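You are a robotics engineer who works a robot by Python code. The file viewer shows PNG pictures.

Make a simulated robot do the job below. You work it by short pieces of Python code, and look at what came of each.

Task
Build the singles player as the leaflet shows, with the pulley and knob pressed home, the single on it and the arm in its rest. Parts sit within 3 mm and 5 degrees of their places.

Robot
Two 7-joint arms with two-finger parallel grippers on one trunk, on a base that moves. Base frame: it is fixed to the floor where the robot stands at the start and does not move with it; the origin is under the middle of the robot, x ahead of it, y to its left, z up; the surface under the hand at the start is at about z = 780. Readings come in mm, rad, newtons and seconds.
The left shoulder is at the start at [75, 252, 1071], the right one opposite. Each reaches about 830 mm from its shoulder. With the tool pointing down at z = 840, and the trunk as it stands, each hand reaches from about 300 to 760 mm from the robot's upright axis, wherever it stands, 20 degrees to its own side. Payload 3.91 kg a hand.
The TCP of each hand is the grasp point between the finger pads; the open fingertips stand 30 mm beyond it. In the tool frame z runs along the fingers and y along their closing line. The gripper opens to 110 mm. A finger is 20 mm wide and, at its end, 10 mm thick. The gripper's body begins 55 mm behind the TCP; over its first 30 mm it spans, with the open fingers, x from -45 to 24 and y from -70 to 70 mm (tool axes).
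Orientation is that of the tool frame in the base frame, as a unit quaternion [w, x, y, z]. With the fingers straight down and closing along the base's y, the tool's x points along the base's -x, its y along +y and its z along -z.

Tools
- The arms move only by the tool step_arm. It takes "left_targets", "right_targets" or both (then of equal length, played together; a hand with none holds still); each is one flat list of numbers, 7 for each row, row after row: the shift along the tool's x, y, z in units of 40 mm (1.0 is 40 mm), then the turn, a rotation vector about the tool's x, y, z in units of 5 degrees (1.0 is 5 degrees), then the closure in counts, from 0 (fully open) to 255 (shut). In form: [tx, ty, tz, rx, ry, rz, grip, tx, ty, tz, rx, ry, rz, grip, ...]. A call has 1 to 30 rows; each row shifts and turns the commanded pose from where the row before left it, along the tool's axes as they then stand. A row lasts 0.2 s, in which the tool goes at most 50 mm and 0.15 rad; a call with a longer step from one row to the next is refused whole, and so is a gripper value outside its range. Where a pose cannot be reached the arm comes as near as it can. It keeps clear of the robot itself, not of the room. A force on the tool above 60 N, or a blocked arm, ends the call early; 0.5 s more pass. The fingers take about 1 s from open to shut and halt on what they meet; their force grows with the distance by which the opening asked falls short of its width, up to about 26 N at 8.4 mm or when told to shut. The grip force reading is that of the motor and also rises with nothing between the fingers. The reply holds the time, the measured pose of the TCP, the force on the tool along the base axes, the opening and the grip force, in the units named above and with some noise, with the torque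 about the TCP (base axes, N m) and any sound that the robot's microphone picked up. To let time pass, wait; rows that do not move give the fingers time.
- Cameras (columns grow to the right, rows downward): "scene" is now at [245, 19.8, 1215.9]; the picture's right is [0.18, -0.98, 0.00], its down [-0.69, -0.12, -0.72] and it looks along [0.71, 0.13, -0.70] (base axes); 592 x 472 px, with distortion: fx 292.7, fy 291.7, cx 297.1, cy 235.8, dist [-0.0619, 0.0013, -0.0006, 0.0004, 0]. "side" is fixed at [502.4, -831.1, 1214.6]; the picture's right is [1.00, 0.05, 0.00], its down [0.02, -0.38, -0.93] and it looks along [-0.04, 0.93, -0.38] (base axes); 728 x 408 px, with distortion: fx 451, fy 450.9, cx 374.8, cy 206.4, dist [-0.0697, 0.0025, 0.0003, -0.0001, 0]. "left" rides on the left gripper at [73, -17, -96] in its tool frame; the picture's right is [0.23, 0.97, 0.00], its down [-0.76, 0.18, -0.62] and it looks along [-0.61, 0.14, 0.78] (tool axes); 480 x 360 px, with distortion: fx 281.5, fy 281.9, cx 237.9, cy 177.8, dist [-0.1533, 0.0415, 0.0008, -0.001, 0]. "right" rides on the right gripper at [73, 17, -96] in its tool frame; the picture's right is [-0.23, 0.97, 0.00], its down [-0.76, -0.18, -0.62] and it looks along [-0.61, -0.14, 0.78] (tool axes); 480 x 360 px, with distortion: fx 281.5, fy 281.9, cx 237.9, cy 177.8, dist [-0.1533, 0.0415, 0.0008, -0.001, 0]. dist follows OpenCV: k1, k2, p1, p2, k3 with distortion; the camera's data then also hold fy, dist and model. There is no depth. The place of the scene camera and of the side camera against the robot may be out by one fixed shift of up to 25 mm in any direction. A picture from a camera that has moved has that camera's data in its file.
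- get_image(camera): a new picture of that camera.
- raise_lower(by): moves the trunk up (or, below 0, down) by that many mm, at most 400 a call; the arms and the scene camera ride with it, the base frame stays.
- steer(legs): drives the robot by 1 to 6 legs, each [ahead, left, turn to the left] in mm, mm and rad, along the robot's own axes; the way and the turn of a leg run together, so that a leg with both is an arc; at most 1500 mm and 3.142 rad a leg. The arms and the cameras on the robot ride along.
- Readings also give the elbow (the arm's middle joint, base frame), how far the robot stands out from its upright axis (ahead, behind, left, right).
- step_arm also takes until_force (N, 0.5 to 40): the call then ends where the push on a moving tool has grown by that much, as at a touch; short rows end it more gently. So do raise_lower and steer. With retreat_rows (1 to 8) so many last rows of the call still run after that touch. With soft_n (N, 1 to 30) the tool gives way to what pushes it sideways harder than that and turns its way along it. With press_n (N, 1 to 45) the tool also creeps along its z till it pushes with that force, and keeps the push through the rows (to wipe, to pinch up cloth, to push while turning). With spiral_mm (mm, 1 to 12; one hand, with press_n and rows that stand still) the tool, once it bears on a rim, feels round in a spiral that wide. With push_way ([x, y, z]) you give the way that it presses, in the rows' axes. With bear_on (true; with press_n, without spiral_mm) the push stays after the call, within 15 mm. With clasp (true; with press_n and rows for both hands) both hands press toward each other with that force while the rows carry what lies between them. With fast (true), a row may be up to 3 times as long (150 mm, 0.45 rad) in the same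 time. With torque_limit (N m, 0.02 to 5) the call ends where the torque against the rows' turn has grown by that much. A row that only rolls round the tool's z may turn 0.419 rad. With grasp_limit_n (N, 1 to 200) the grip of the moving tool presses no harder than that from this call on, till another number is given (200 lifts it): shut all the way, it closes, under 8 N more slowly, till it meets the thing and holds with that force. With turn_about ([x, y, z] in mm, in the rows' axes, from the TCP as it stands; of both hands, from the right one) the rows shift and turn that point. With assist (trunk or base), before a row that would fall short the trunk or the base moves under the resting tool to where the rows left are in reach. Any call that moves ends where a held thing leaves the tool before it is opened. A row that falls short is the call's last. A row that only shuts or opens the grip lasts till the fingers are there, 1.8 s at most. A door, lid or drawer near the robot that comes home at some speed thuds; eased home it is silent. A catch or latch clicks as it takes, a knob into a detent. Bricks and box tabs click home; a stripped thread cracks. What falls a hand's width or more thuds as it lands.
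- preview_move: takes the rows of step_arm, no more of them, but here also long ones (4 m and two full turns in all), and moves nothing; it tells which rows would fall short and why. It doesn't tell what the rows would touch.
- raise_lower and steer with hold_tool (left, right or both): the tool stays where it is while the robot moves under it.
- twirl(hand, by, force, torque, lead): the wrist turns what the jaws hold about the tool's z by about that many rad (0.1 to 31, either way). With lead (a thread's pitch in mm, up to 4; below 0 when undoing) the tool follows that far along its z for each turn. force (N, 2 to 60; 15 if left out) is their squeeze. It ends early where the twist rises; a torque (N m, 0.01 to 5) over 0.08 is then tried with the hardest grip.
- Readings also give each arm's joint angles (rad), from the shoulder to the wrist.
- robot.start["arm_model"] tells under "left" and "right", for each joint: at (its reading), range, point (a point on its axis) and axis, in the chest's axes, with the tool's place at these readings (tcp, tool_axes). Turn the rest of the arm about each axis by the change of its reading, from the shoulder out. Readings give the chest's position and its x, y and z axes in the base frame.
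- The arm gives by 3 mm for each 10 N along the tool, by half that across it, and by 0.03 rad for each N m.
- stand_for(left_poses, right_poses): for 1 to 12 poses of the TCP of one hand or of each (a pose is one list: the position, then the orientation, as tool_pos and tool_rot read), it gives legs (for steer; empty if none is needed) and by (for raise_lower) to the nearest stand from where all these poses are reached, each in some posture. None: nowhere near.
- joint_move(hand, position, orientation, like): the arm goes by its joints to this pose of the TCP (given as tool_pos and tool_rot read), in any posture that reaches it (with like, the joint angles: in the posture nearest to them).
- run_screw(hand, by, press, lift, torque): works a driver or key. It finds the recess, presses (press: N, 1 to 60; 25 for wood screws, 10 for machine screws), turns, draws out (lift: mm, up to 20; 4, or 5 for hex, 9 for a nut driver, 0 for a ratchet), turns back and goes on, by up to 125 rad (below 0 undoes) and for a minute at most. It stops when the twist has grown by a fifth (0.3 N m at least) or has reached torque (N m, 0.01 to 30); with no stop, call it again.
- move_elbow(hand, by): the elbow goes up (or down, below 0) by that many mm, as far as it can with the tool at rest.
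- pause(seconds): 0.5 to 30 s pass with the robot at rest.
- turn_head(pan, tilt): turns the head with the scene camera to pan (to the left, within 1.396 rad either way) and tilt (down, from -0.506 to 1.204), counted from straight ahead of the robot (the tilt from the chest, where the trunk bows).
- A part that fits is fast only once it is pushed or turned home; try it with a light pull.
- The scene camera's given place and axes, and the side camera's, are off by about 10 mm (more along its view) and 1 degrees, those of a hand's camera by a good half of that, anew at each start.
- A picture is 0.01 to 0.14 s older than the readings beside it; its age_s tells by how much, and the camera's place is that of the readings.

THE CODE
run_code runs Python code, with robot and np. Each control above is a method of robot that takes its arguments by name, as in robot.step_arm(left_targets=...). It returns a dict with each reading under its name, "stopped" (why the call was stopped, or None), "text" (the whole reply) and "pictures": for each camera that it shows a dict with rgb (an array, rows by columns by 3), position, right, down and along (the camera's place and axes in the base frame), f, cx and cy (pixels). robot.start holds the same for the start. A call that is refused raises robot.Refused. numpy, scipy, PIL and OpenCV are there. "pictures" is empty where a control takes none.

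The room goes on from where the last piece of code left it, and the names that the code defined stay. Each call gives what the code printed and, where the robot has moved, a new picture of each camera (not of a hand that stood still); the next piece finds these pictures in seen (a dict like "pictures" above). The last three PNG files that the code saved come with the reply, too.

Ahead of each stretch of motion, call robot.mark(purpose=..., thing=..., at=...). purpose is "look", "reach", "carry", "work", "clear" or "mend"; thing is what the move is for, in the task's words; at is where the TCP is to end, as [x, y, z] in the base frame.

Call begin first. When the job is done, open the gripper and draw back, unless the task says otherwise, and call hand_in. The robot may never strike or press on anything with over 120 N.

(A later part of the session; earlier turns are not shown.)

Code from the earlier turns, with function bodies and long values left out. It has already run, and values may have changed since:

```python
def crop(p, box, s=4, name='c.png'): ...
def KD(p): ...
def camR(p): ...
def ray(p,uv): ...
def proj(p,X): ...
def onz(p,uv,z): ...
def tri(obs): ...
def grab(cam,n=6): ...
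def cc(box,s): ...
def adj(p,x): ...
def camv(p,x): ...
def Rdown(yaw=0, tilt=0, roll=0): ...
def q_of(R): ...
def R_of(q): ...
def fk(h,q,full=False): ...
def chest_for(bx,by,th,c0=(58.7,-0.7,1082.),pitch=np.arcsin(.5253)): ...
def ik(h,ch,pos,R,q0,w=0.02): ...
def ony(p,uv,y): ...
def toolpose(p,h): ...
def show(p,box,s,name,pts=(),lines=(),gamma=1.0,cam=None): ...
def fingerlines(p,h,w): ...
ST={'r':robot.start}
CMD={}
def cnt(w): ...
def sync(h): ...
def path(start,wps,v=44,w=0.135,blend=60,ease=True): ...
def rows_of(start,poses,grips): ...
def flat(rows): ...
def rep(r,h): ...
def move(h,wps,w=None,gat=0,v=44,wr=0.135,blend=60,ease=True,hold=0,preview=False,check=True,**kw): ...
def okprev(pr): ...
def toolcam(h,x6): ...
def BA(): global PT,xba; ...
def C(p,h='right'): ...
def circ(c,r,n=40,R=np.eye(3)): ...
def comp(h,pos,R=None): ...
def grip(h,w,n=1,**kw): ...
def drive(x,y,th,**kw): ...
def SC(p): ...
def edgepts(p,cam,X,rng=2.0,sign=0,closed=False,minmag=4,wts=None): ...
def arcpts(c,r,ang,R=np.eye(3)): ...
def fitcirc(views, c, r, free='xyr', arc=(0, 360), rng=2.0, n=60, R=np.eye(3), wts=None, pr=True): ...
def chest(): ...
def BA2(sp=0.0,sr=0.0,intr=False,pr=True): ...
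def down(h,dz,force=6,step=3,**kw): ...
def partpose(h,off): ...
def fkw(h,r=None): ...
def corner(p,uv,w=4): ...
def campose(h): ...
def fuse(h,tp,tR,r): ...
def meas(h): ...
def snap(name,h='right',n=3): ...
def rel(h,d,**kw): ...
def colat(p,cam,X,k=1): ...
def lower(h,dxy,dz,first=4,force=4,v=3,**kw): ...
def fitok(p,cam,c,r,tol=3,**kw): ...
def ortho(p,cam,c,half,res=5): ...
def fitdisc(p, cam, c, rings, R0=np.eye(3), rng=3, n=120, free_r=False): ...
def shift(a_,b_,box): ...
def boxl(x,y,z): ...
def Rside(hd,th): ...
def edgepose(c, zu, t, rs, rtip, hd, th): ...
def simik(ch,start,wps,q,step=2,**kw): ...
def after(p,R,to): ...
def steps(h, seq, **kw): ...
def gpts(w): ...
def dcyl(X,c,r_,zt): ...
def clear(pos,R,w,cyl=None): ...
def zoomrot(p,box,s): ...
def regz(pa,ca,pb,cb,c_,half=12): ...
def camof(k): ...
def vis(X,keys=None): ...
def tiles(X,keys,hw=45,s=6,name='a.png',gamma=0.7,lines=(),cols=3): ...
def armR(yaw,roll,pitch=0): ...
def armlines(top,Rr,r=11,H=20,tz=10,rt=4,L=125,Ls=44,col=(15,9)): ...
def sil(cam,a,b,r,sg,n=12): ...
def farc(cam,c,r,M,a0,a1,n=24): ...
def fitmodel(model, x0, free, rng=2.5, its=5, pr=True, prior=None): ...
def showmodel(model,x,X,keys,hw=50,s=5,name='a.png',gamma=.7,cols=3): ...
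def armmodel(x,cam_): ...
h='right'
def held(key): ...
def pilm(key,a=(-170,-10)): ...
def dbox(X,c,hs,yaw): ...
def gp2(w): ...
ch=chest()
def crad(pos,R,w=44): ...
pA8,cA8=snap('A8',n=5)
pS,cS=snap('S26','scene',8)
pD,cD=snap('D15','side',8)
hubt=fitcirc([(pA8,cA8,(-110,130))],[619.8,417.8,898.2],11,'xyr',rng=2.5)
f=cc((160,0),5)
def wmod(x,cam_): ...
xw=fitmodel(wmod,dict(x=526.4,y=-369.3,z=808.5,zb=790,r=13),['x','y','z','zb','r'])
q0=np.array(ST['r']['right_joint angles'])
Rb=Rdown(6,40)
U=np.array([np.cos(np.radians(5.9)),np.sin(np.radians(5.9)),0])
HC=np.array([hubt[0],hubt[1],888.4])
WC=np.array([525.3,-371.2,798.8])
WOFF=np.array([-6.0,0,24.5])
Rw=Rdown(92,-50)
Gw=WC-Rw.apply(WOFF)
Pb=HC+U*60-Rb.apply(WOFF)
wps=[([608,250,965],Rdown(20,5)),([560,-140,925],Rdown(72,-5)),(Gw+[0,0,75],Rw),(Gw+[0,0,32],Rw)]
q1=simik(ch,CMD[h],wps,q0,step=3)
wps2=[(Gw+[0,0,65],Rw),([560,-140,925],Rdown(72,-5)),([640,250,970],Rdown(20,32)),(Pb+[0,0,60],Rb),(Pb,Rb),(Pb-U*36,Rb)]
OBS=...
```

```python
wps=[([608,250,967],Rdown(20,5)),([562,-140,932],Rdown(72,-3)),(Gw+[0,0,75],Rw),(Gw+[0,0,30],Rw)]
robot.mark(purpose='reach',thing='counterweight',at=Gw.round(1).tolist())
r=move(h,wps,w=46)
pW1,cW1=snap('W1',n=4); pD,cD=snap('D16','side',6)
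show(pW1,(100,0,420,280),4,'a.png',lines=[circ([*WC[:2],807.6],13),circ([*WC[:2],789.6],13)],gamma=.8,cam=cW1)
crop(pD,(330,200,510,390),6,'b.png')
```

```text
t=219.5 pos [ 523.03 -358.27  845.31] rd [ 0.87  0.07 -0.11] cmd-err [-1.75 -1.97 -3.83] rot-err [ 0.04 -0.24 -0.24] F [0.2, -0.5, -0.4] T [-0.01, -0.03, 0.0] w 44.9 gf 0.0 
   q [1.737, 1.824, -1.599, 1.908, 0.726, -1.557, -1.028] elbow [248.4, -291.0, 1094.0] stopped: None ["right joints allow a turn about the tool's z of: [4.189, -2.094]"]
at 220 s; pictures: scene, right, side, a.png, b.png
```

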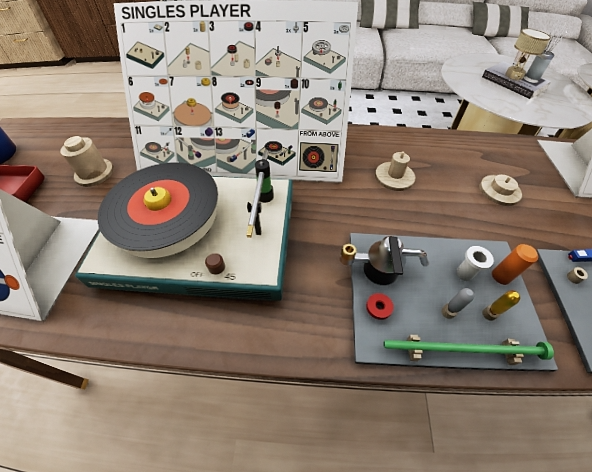

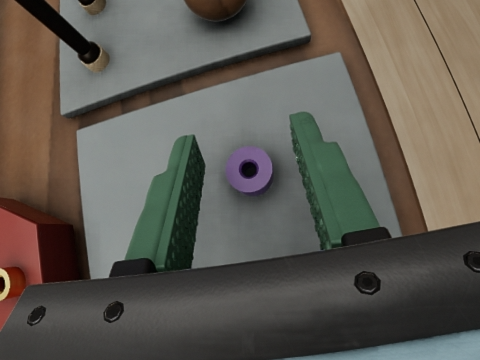

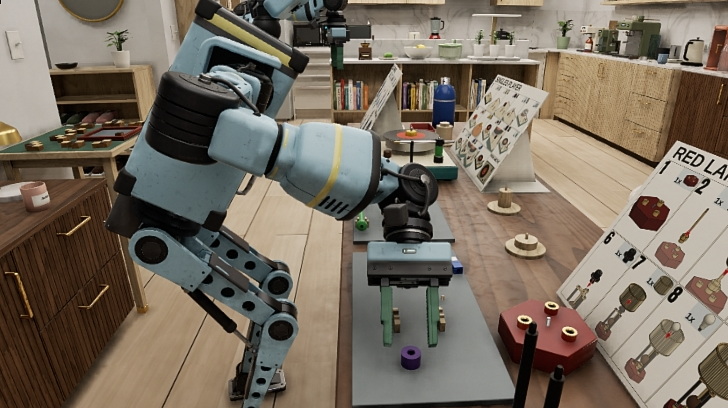

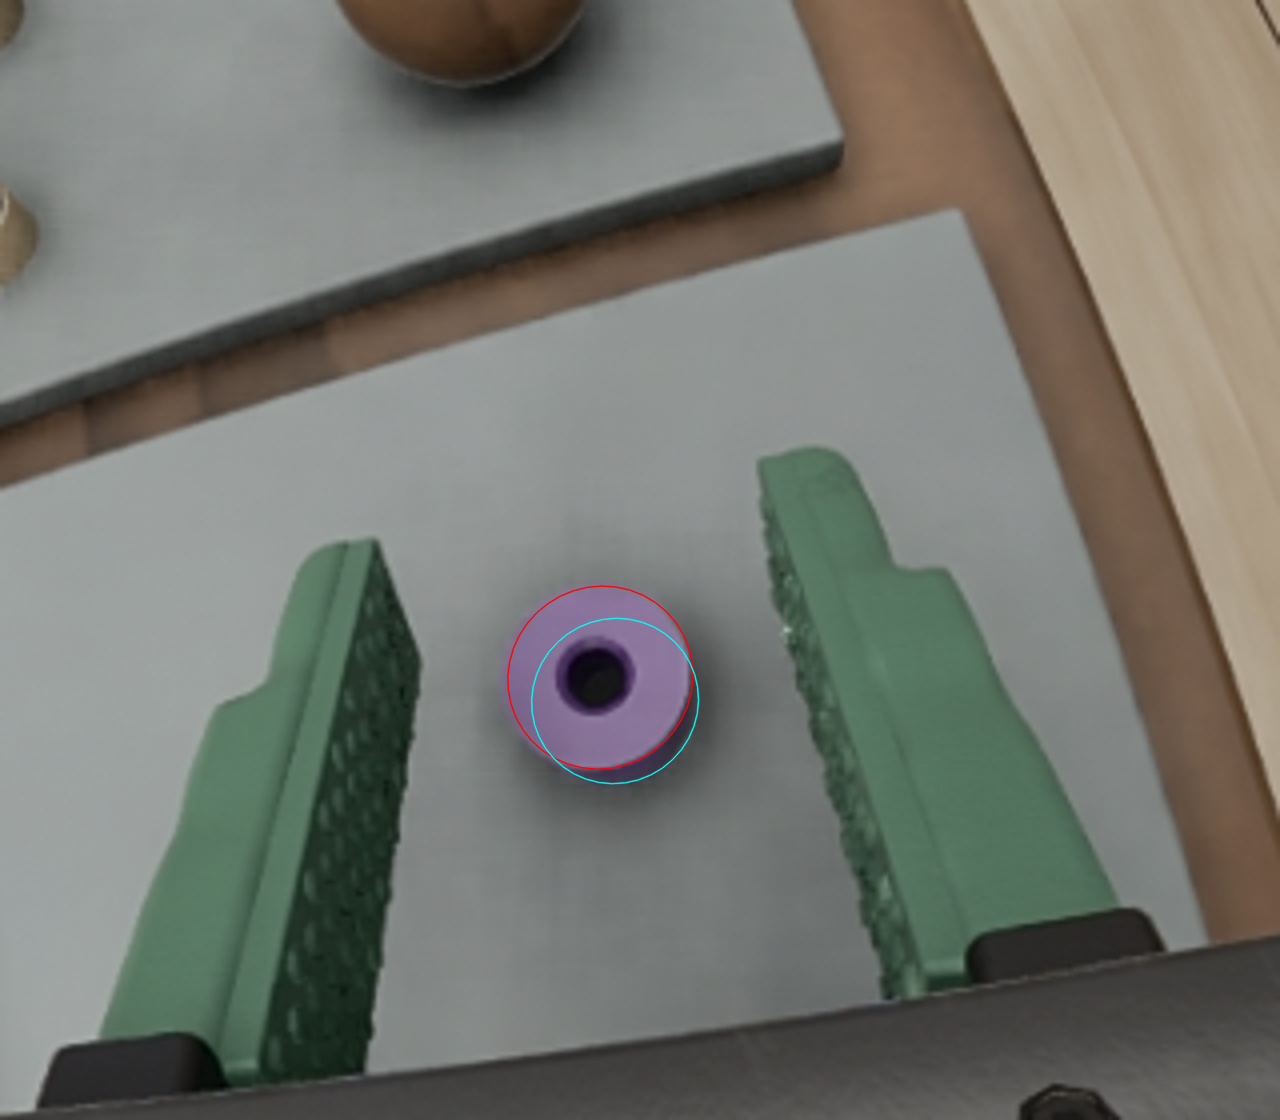

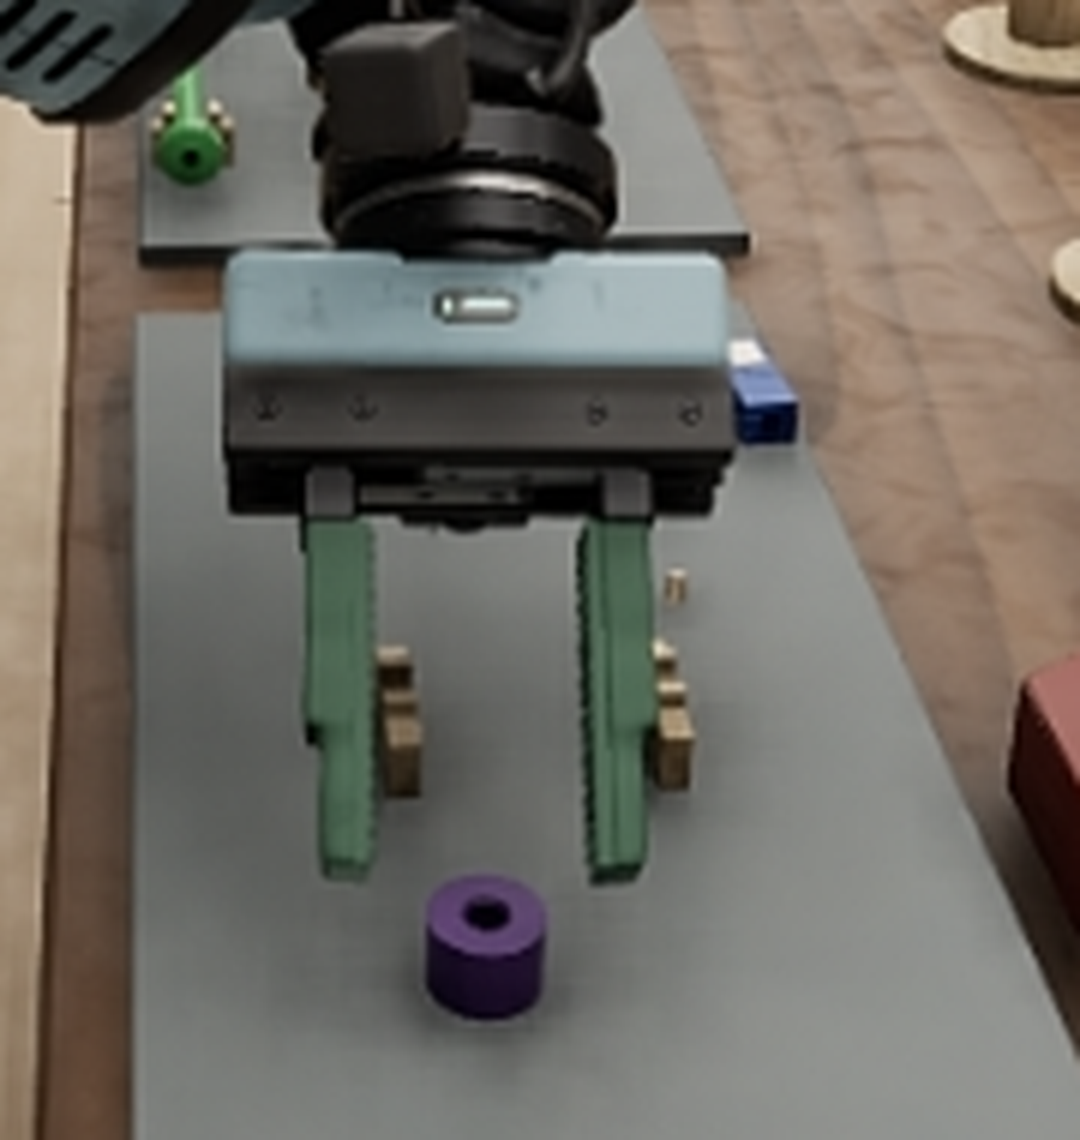

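```python
wf=fitcirc([(pW1,cW1)],[*WC[:2],807.6],13,'xyr'); WC[:2]=wf[:2]; Gw=WC-Rw.apply(WOFF)
r=move(h,[comp(h,Gw+[-0.4,-0.6,0.6],Rw)],w=42,v=10,until_force=6)
pW2,cW2=snap('W2',n=3)
wf2=fitcirc([(pW2,cW2)],[*WC[:2],807.6],13,'xyr',rng=4)
tp,tR=meas(h); print('weight centre in tool',tR.inv().apply(np.r_[wf2[:2],798.6]-tp))
show(pW2,(100,0,420,280),3,'a.png',lines=[circ(wf2[:3],wf2[3])],gamma=.8,cam=cW2)
```

```text
circle [ 525.89 -371.3   807.6    13.13] n 60 med 0.1
t=221.0 pos [ 525.92 -356.65  823.06] rd [0.18 0.85 0.84] cmd-err [-0.8  -1.61 -0.51] rot-err [ 0.09 -0.21  0.08] F [-0.3, 0.3, 1.2] T [-0.01, 0.0, -0.03] w 42.2 gf 0.1 
   q [1.703, 1.785, -1.632, 1.878, 0.71, -1.517, -0.984] elbow [256.7, -289.7, 1087.7] stopped: None ["right joints allow a turn about the tool's z of: [4.363, -2.094]"]
circle [ 525.53 -371.21  807.6    13.21] n 60 med 0.1
weight centre in tool [-9.37  0.97 26.87]
at 221 s; pictures: scene, right, side, a.png
```

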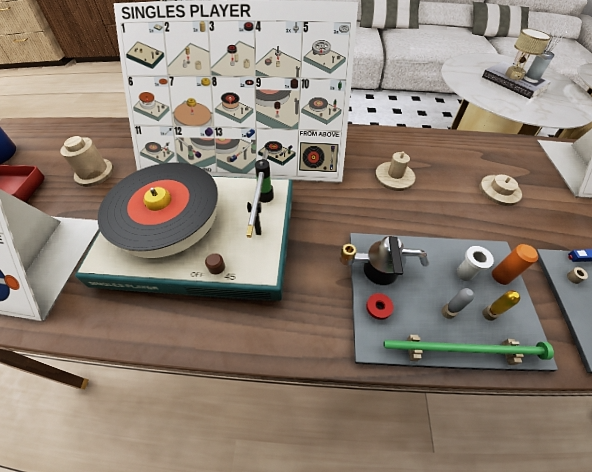

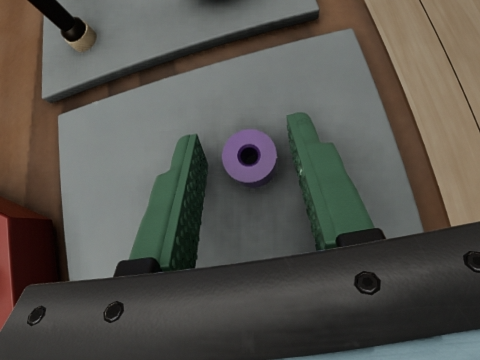

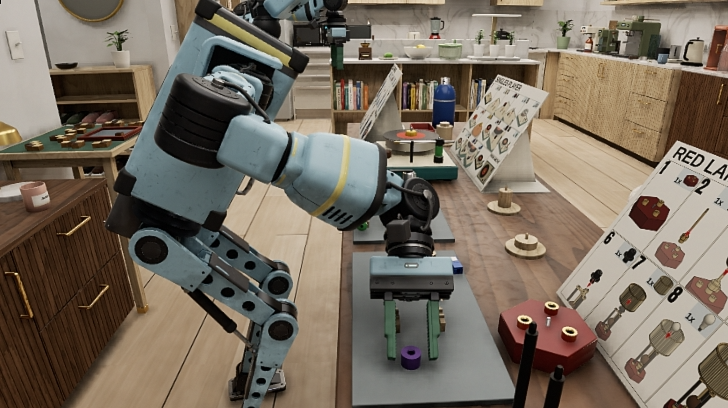

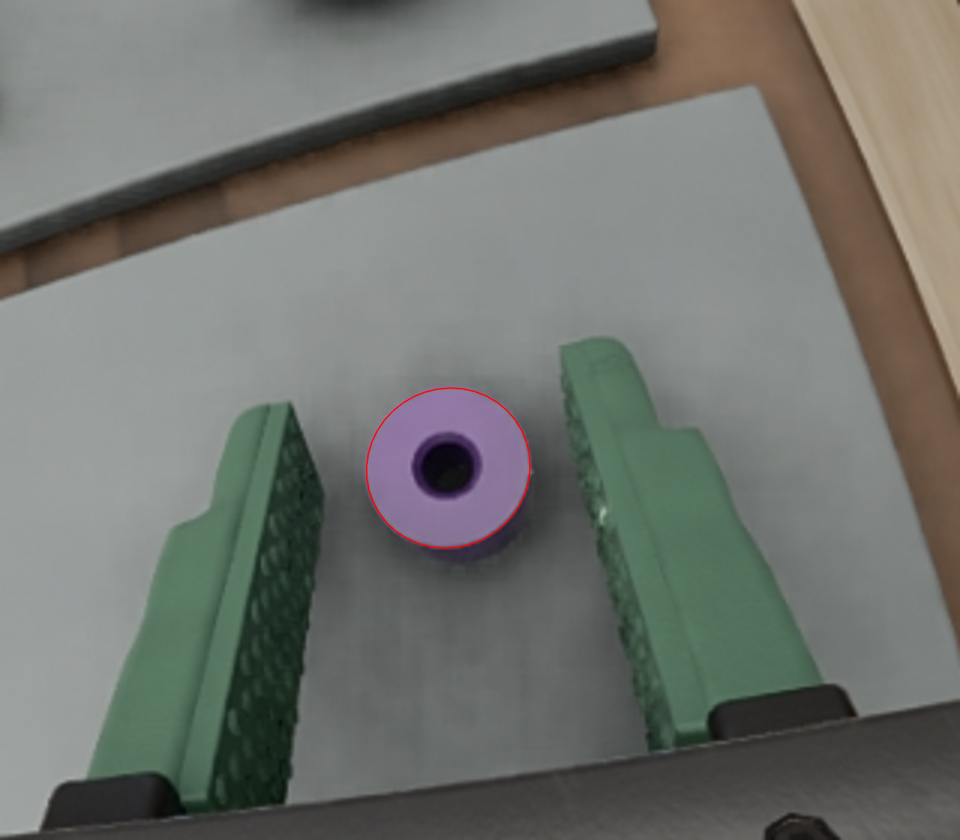

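```python
r=steps(h,[([-0.3,-0.3,-2],38),([-0.5,-0.5,-3.5],34)],until_force=5)
if not r['stopped']:
    r=grip(h,0,grasp_limit_n=20)
pW3,cW3=snap('W3',n=4)
wf3=fitcirc([(pW3,cW3)],[*wf2[:2],808],13,'xyr',rng=4)
tp,tR=meas(h); print('weight top in tool',tR.inv().apply(wf3[:3]-tp),'axis',tR.inv().apply([0,0,1]))
show(pW3,(170,80,330,240),6,'a.png',lines=[circ(wf3[:3],wf3[3]),circ(wf3[:3]-[0,0,18],wf3[3])],gamma=.8,cam=cW3)
```

```text
t=221.7 pos [ 524.01 -357.57  820.1 ] rd [-0.31  0.57 -0.4 ] cmd-err [-2.2  -2.04  0.02] rot-err [ 0.1  -0.19  0.  ] F [0.5, 0.0, 0.9] T [0.02, 0.01, 0.0] w 33.7 gf 0.0 
   q [1.698, 1.787, -1.637, 1.876, 0.709, -1.51, -0.976] elbow [256.7, -289.7, 1087.7] stopped: None ["right joints allow a turn about the tool's z of: [4.014, -2.094]"]
t=222.2 pos [ 524.27 -357.08  819.99] rd [-0.67  0.18 -0.29] cmd-err [-1.95 -1.55 -0.09] rot-err [ 0.06 -0.18  0.06] F [0.4, 0.0, 0.5] T [-0.01, -0.02, -0.02] w 25.2 gf 14.5 
   q [1.698, 1.785, -1.637, 1.878, 0.707, -1.51, -0.976] elbow [256.7, -289.7, 1087.7] stopped: None ["right joints allow a turn about the tool's z of: [4.014, -2.094]"]
circle [ 524.92 -370.85  808.     13.12] n 59 med 0.1
weight top in tool [-0.31 -0.11 18.27] axis [ 0.77  0.   -0.64]
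at 222 s; pictures: scene, right, side, a.png
```

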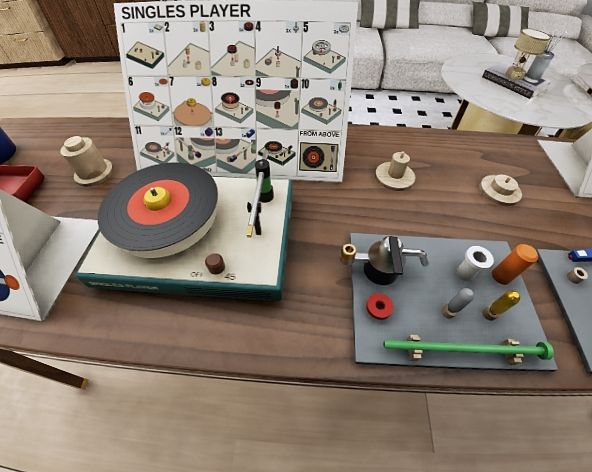

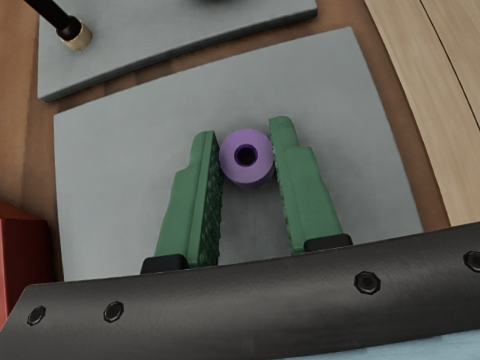

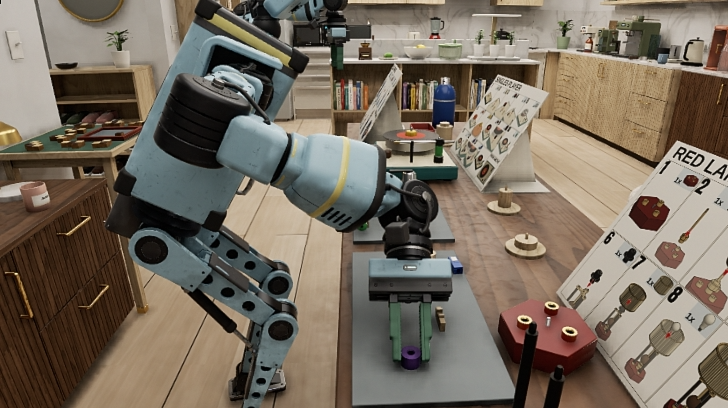

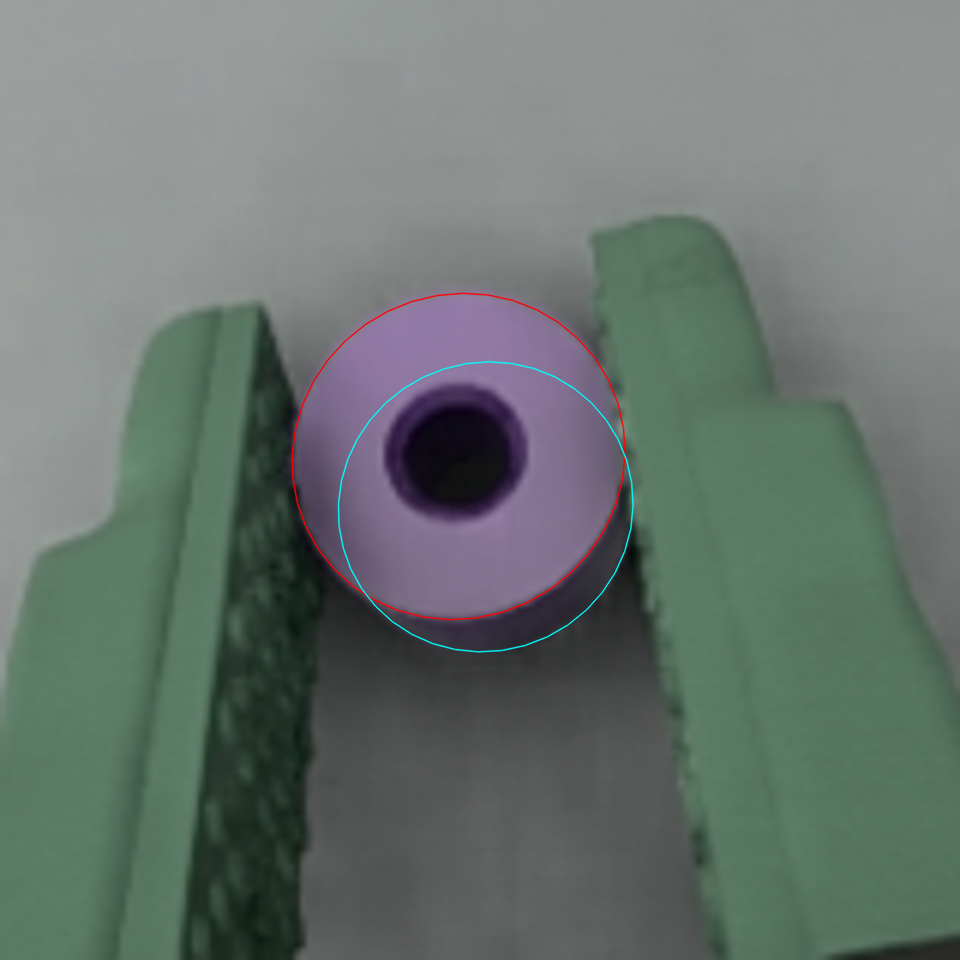

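```python
WF=np.array([-0.3,-0.1,18.3]); U=np.array([np.cos(np.radians(6)),np.sin(np.radians(6)),0]); Vv=np.array([-U[1],U[0],0]); HC=np.array([619.5,417.45,888.4])
Rb=Rdown(6,39.8); Pb=HC+U*55-Rb.apply(WF)
robot.mark(purpose='carry',thing='counterweight',at=(HC+U*14-Rb.apply(WF)).round(1).tolist())
p0=CMD[h][0]
wps2=[(p0+[0,0,65],Rw),([562,-140,930],Rdown(72,-3)),([640,250,970],Rdown(20,32)),(Pb+[0,0,62],Rb),(Pb+[0,0,2],Rb)]
for pp,RR in path(CMD[h],wps2,blend=[40,60,60,30])[-10:]: print(pp.round(),clear(pp,RR,26,{'hub':((620,418),12,902),'stub':((650,421),16,893),'tube':((520,407),35,893),'single':((544,559.5),90,874),'sp':((544,559.5),5,898)}))
r=move(h,wps2,blend=[40,60,60,30],v=42)
pW4,cW4=snap('W4',n=5); pD,cD=snap('D17','side',8)
crop(pW4,(160,40,330,230),6,'a.png')
crop(pD,(385,100,475,170),12,'c.png')
```

```text
[615. 125. 957.] {'hub': 253.5, 'stub': 255.5, 'tube': 235.9, 'single': 325.9, 'sp': 396.8, 'leaf': None, 'zmin': 924.2}
[624. 168. 962.] {'hub': 211.6, 'stub': 212.8, 'tube': 205.8, 'single': 289.2, 'sp': 358.7, 'leaf': None, 'zmin': 929.1}
[632. 211. 966.] {'hub': 171.9, 'stub': 172.0, 'tube': 171.6, 'single': 253.7, 'sp': 322.6, 'leaf': None, 'zmin': 934.0}
[640. 254. 968.] {'hub': 134.1, 'stub': 133.4, 'tube': 142.5, 'single': 216.7, 'sp': 283.3, 'leaf': 137.4, 'zmin': 937.4}
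[646. 297. 968.] {'hub': 95.5, 'stub': 94.9, 'tube': 120.2, 'single': 181.4, 'sp': 240.9, 'leaf': 119.6, 'zmin': 937.8}
[652. 340. 967.] {'hub': 62.7, 'stub': 59.6, 'tube': 91.4, 'single': 148.5, 'sp': 199.9, 'leaf': 111.2, 'zmin': 936.8}
[657. 384. 966.] {'hub': 47.4, 'stub': 42.8, 'tube': 82.6, 'single': 120.3, 'sp': 162.8, 'leaf': 103.0, 'zmin': 935.7}
[662. 420. 948.] {'hub': 43.4, 'stub': 27.2, 'tube': 61.3, 'single': 84.8, 'sp': 125.5, 'leaf': 88.5, 'zmin': 918.4}
[662. 422. 919.] {'hub': 26.6, 'stub': 7.1, 'tube': 32.3, 'single': 57.1, 'sp': 109.5, 'leaf': 74.6, 'zmin': 889.4}
[662. 422. 904.] {'hub': 18.0, 'stub': 0.1, 'tube': 17.7, 'single': 44.5, 'sp': 103.8, 'leaf': 67.8, 'zmin': 874.8}
t=227.7 pos [665.   420.93 903.74] rd [ 0.3  -0.33 -1.14] cmd-err [ 2.69 -1.12 -0.53] rot-err [-0.23 -0.13 -0.14] F [0.4, 0.2, -0.6] T [0.02, -0.01, -0.02] w 24.9 gf 17.9 
   q [2.04, 0.199, -1.534, 1.513, 0.794, -1.546, 1.51] elbow [529.0, 102.6, 1047.5] stopped: None ["right joints allow a turn about the tool's z of: [2.443, -4.887]"]
at 228 s; pictures: scene, right, side, a.png, c.png
```

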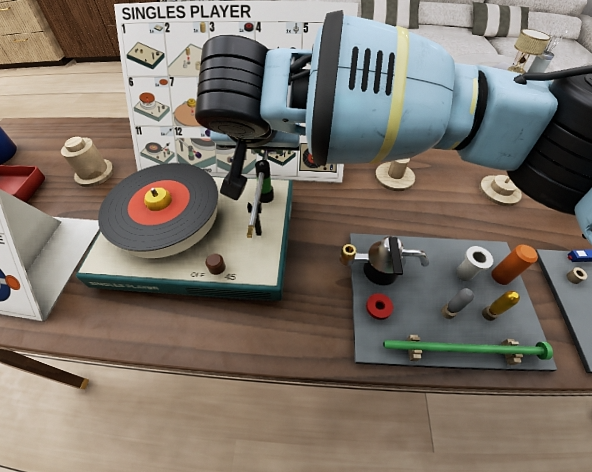

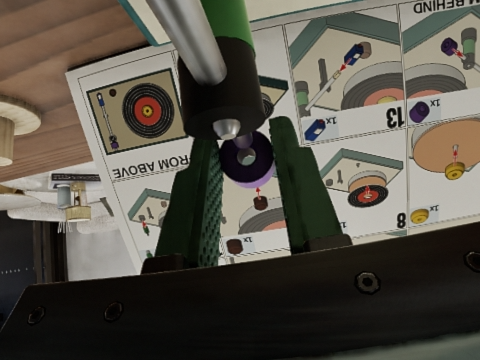

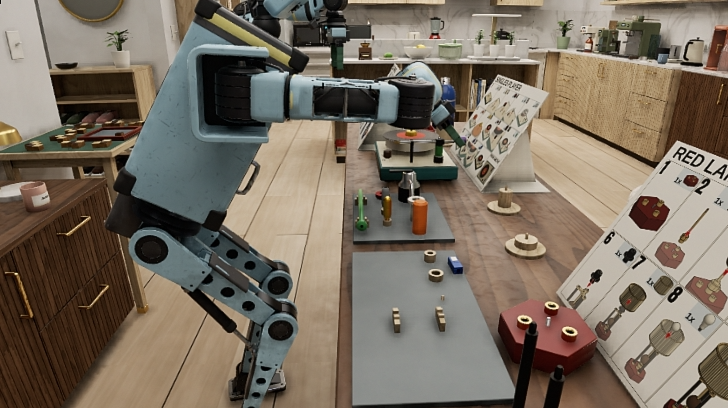

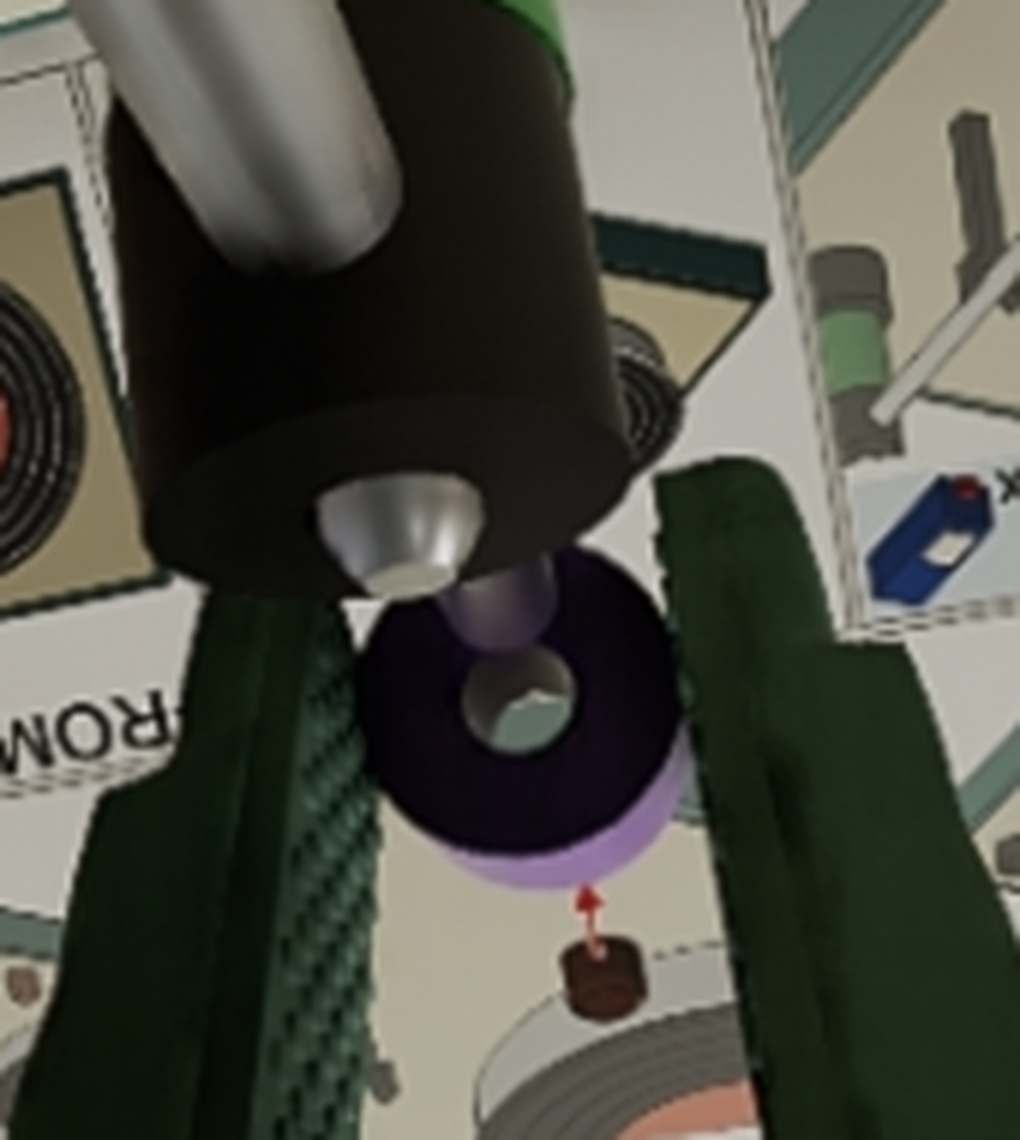

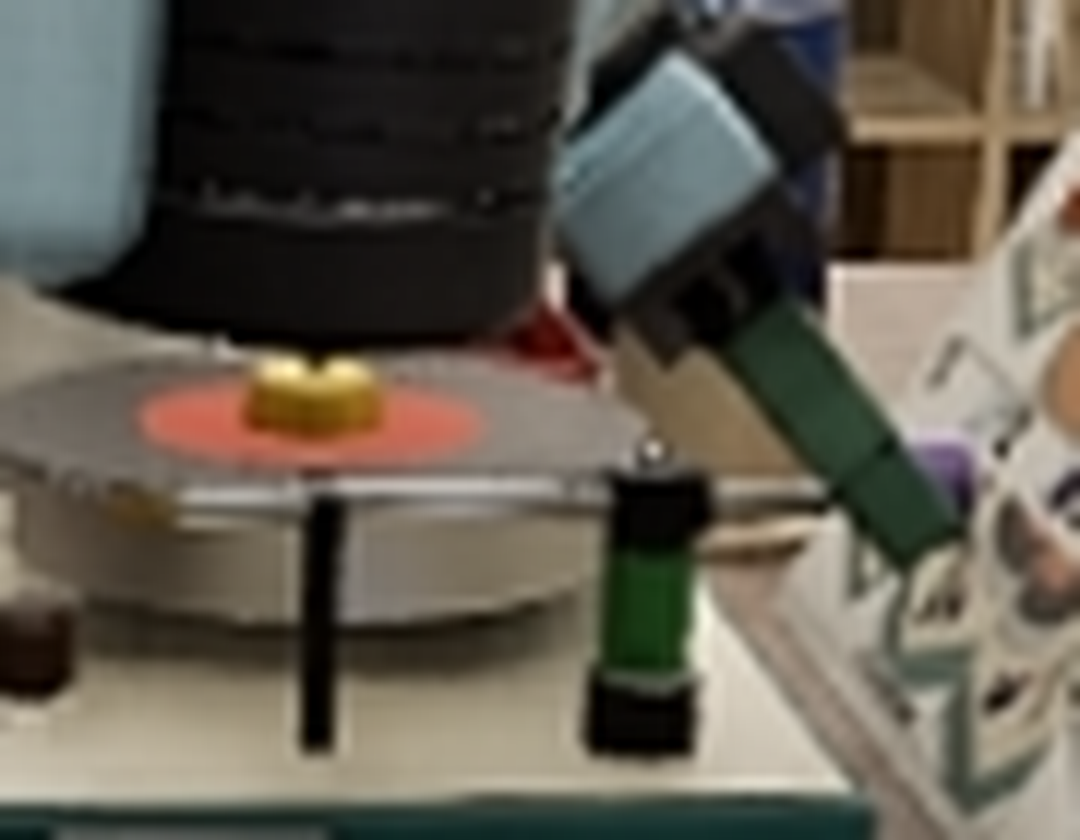

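```python
MU=np.c_[Vv,[0,0,1],U]
def wcheck(p,cam,name='a.png'):
    tp,tR=p['tool']; fc=tp+tR.apply(WF); ax=-tR.apply([0.766,0,-0.643]); Mw=np.c_[tR.apply([0,1,0]),np.cross(ax,tR.apply([0,1,0])),ax]
    print('face (lat,up,along)',MU.T@(fc-HC),'axis',MU.T@ax)
    show(p,(170,50,300,200),8,name,lines=[circ(fc,13.1,R=Mw),circ(fc+ax*1.5,4.5,R=Mw),circ(fc+ax*18,4.5,R=Mw),circ(HC+U*41,4,R=MU),circ(HC+[0,0,9.8],11),circ(HC-U*10.6,4,R=MU),circ(HC-[0,0,10.2],11)],gamma=.5,cam=cam)
wcheck(pW4,cW4)
```

```text
face (lat,up,along) [-1.48  1.5  57.59] axis [-0. -0.  1.]
at 228 s; pictures: a.png
```

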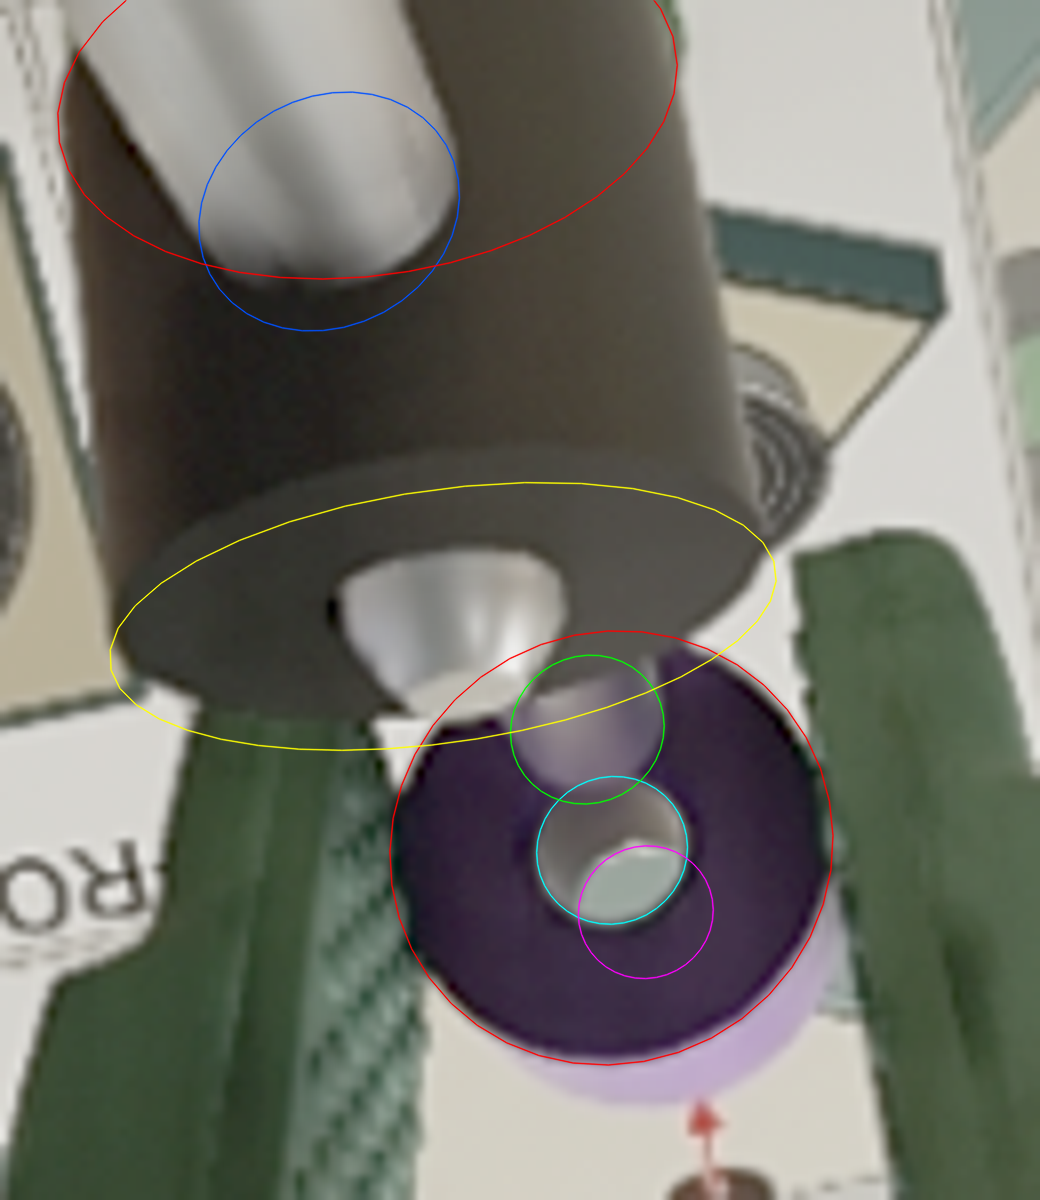

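```python
HC=HC+np.array([0,-0.2,-1.1])
tp,tR=meas(h)
r=move(h,[comp(h,HC+U*48-tR.apply(WF))],v=4,until_force=4)
pW5,cW5=snap('W5',n=5); wcheck(pW5,cW5)
```

```text
t=228.8 pos [653.45 421.79 902.55] rd [ 1.05 -0.69  0.25] cmd-err [ 0.84 -0.54  0.88] rot-err [-0.26 -0.11 -0.04] F [-0.8, 0.0, -0.7] T [0.01, 0.0, 0.02] w 24.9 gf 17.5 
   q [2.033, 0.197, -1.534, 1.546, 0.789, -1.569, 1.534] elbow [526.4, 103.1, 1046.8] stopped: None ["right joints allow a turn about the tool's z of: [2.269, -4.887]"]
face (lat,up,along) [ 0.79  1.4  46.21] axis [-0. -0.  1.]
at 229 s; pictures: scene, right, side, a.png
```

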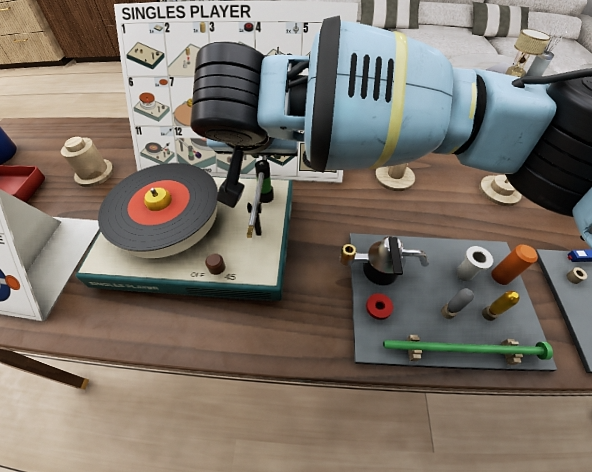

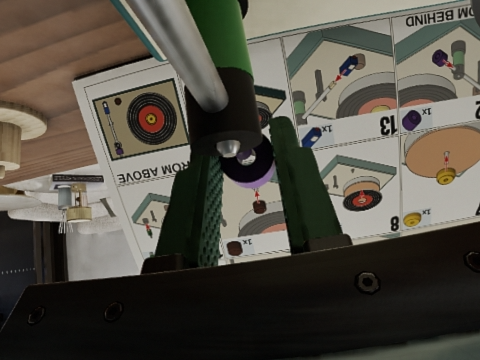

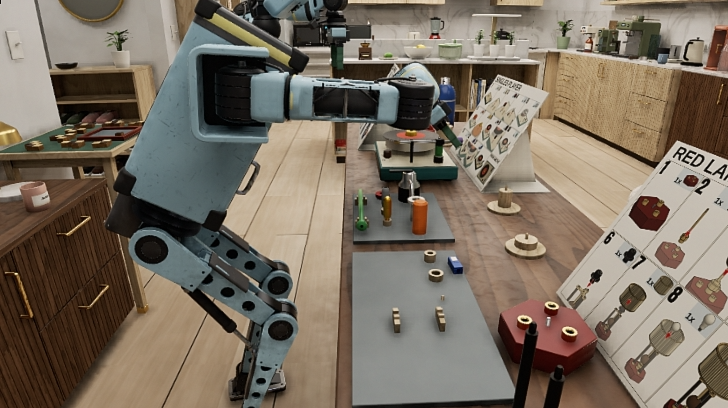

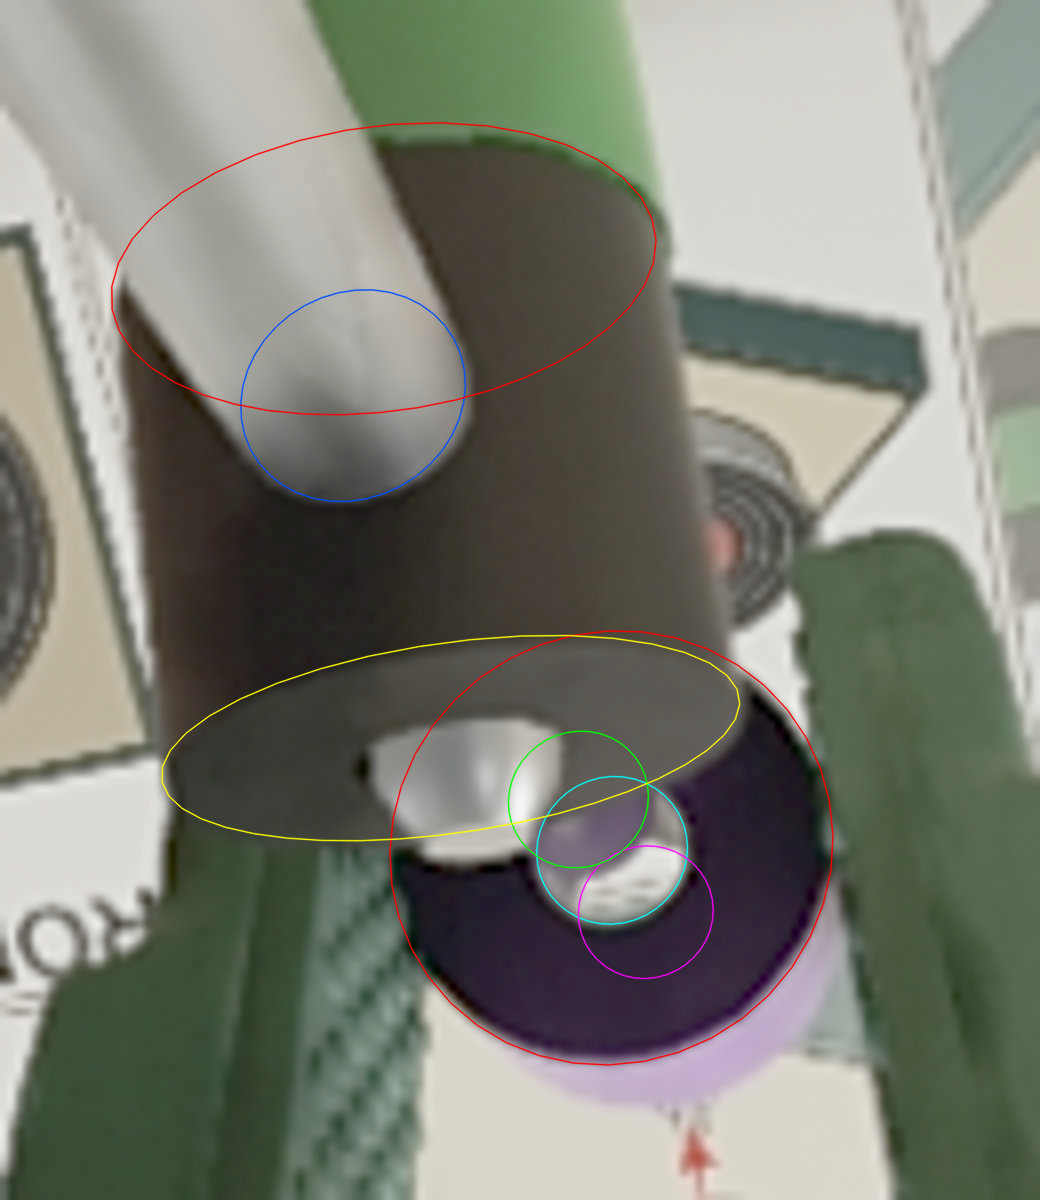

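```python
p0=CMD[h][0]; d=-0.3*Vv+[0,0,-1.0]
r=move(h,[(p0+d-U*1.5,None),(p0+d-U*16,None)],v=2.5,ease=False,blend=0,until_force=3.5)
pW6,cW6=snap('W6',n=5); wcheck(pW6,cW6)
```

```text
t=230.5 pos [635.81 419.82 901.32] rd [ 0.29  0.48 -0.42] cmd-err [-0.93 -0.53  0.65] rot-err [-0.21 -0.15 -0.07] F [1.5, 0.0, -0.4] T [0.01, 0.0, -0.03] w 24.9 gf 17.8 
   q [2.026, 0.202, -1.532, 1.607, 0.78, -1.607, 1.574] elbow [524.6, 99.6, 1044.9] stopped: None ["right joints allow a turn about the tool's z of: [2.269, -4.887]"]
face (lat,up,along) [ 0.68  0.18 28.47] axis [-0. -0.  1.]
at 231 s; pictures: scene, right, side, a.png
```

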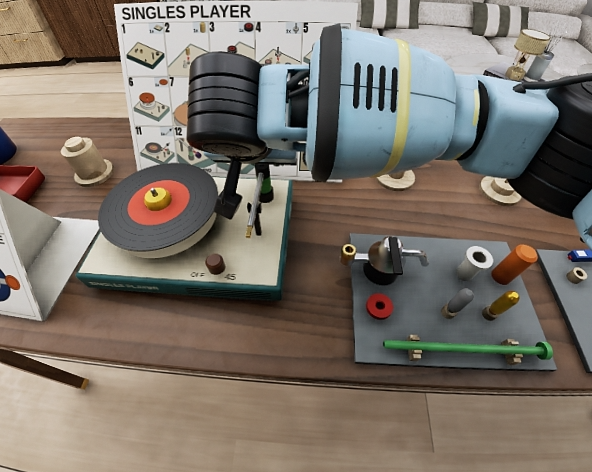

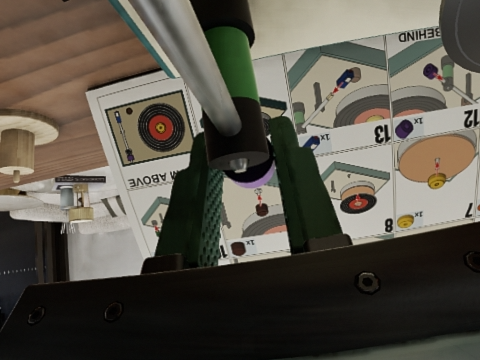

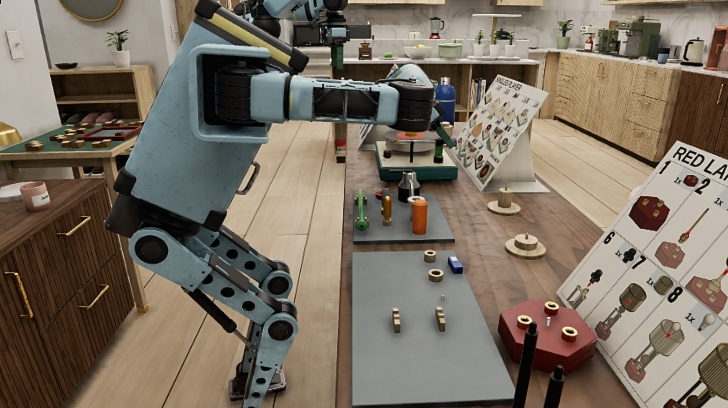

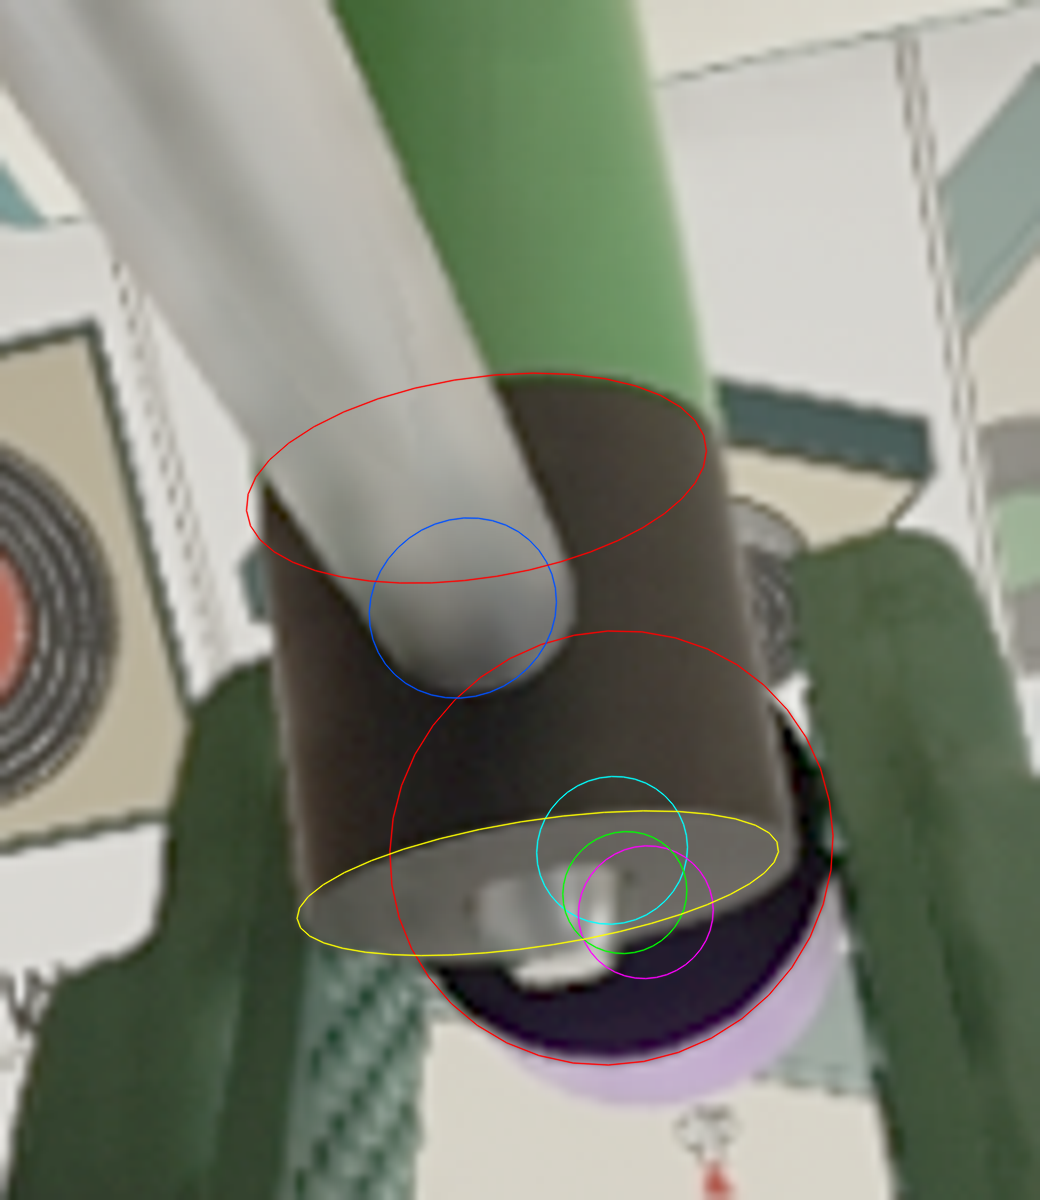

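```python
p0=CMD[h][0]
r=move(h,[(p0-U*17,None)],v=2,ease=False,blend=0,until_force=3)
pW7,cW7=snap('W7',n=5); wcheck(pW7,cW7); pD,cD=snap('D18','side',8); crop(pD,(385,100,475,170),12,'c.png')
```

```text
t=232.8 pos [621.33 417.46 901.83] rd [0.57 0.04 0.27] cmd-err [ 1.5  -1.11  1.16] rot-err [-0.25 -0.21 -0.06] F [0.7, 0.1, 0.3] T [0.02, 0.0, 0.01] w 24.9 gf 17.3 
   q [2.046, 0.208, -1.548, 1.667, 0.798, -1.637, 1.621] elbow [524.7, 97.5, 1042.7] stopped: None ["right joints allow a turn about the tool's z of: [2.269, -4.887]"]
face (lat,up,along) [-0.16  0.7  13.83] axis [-0. -0.  1.]
at 233 s; pictures: scene, right, side, a.png, c.png
```

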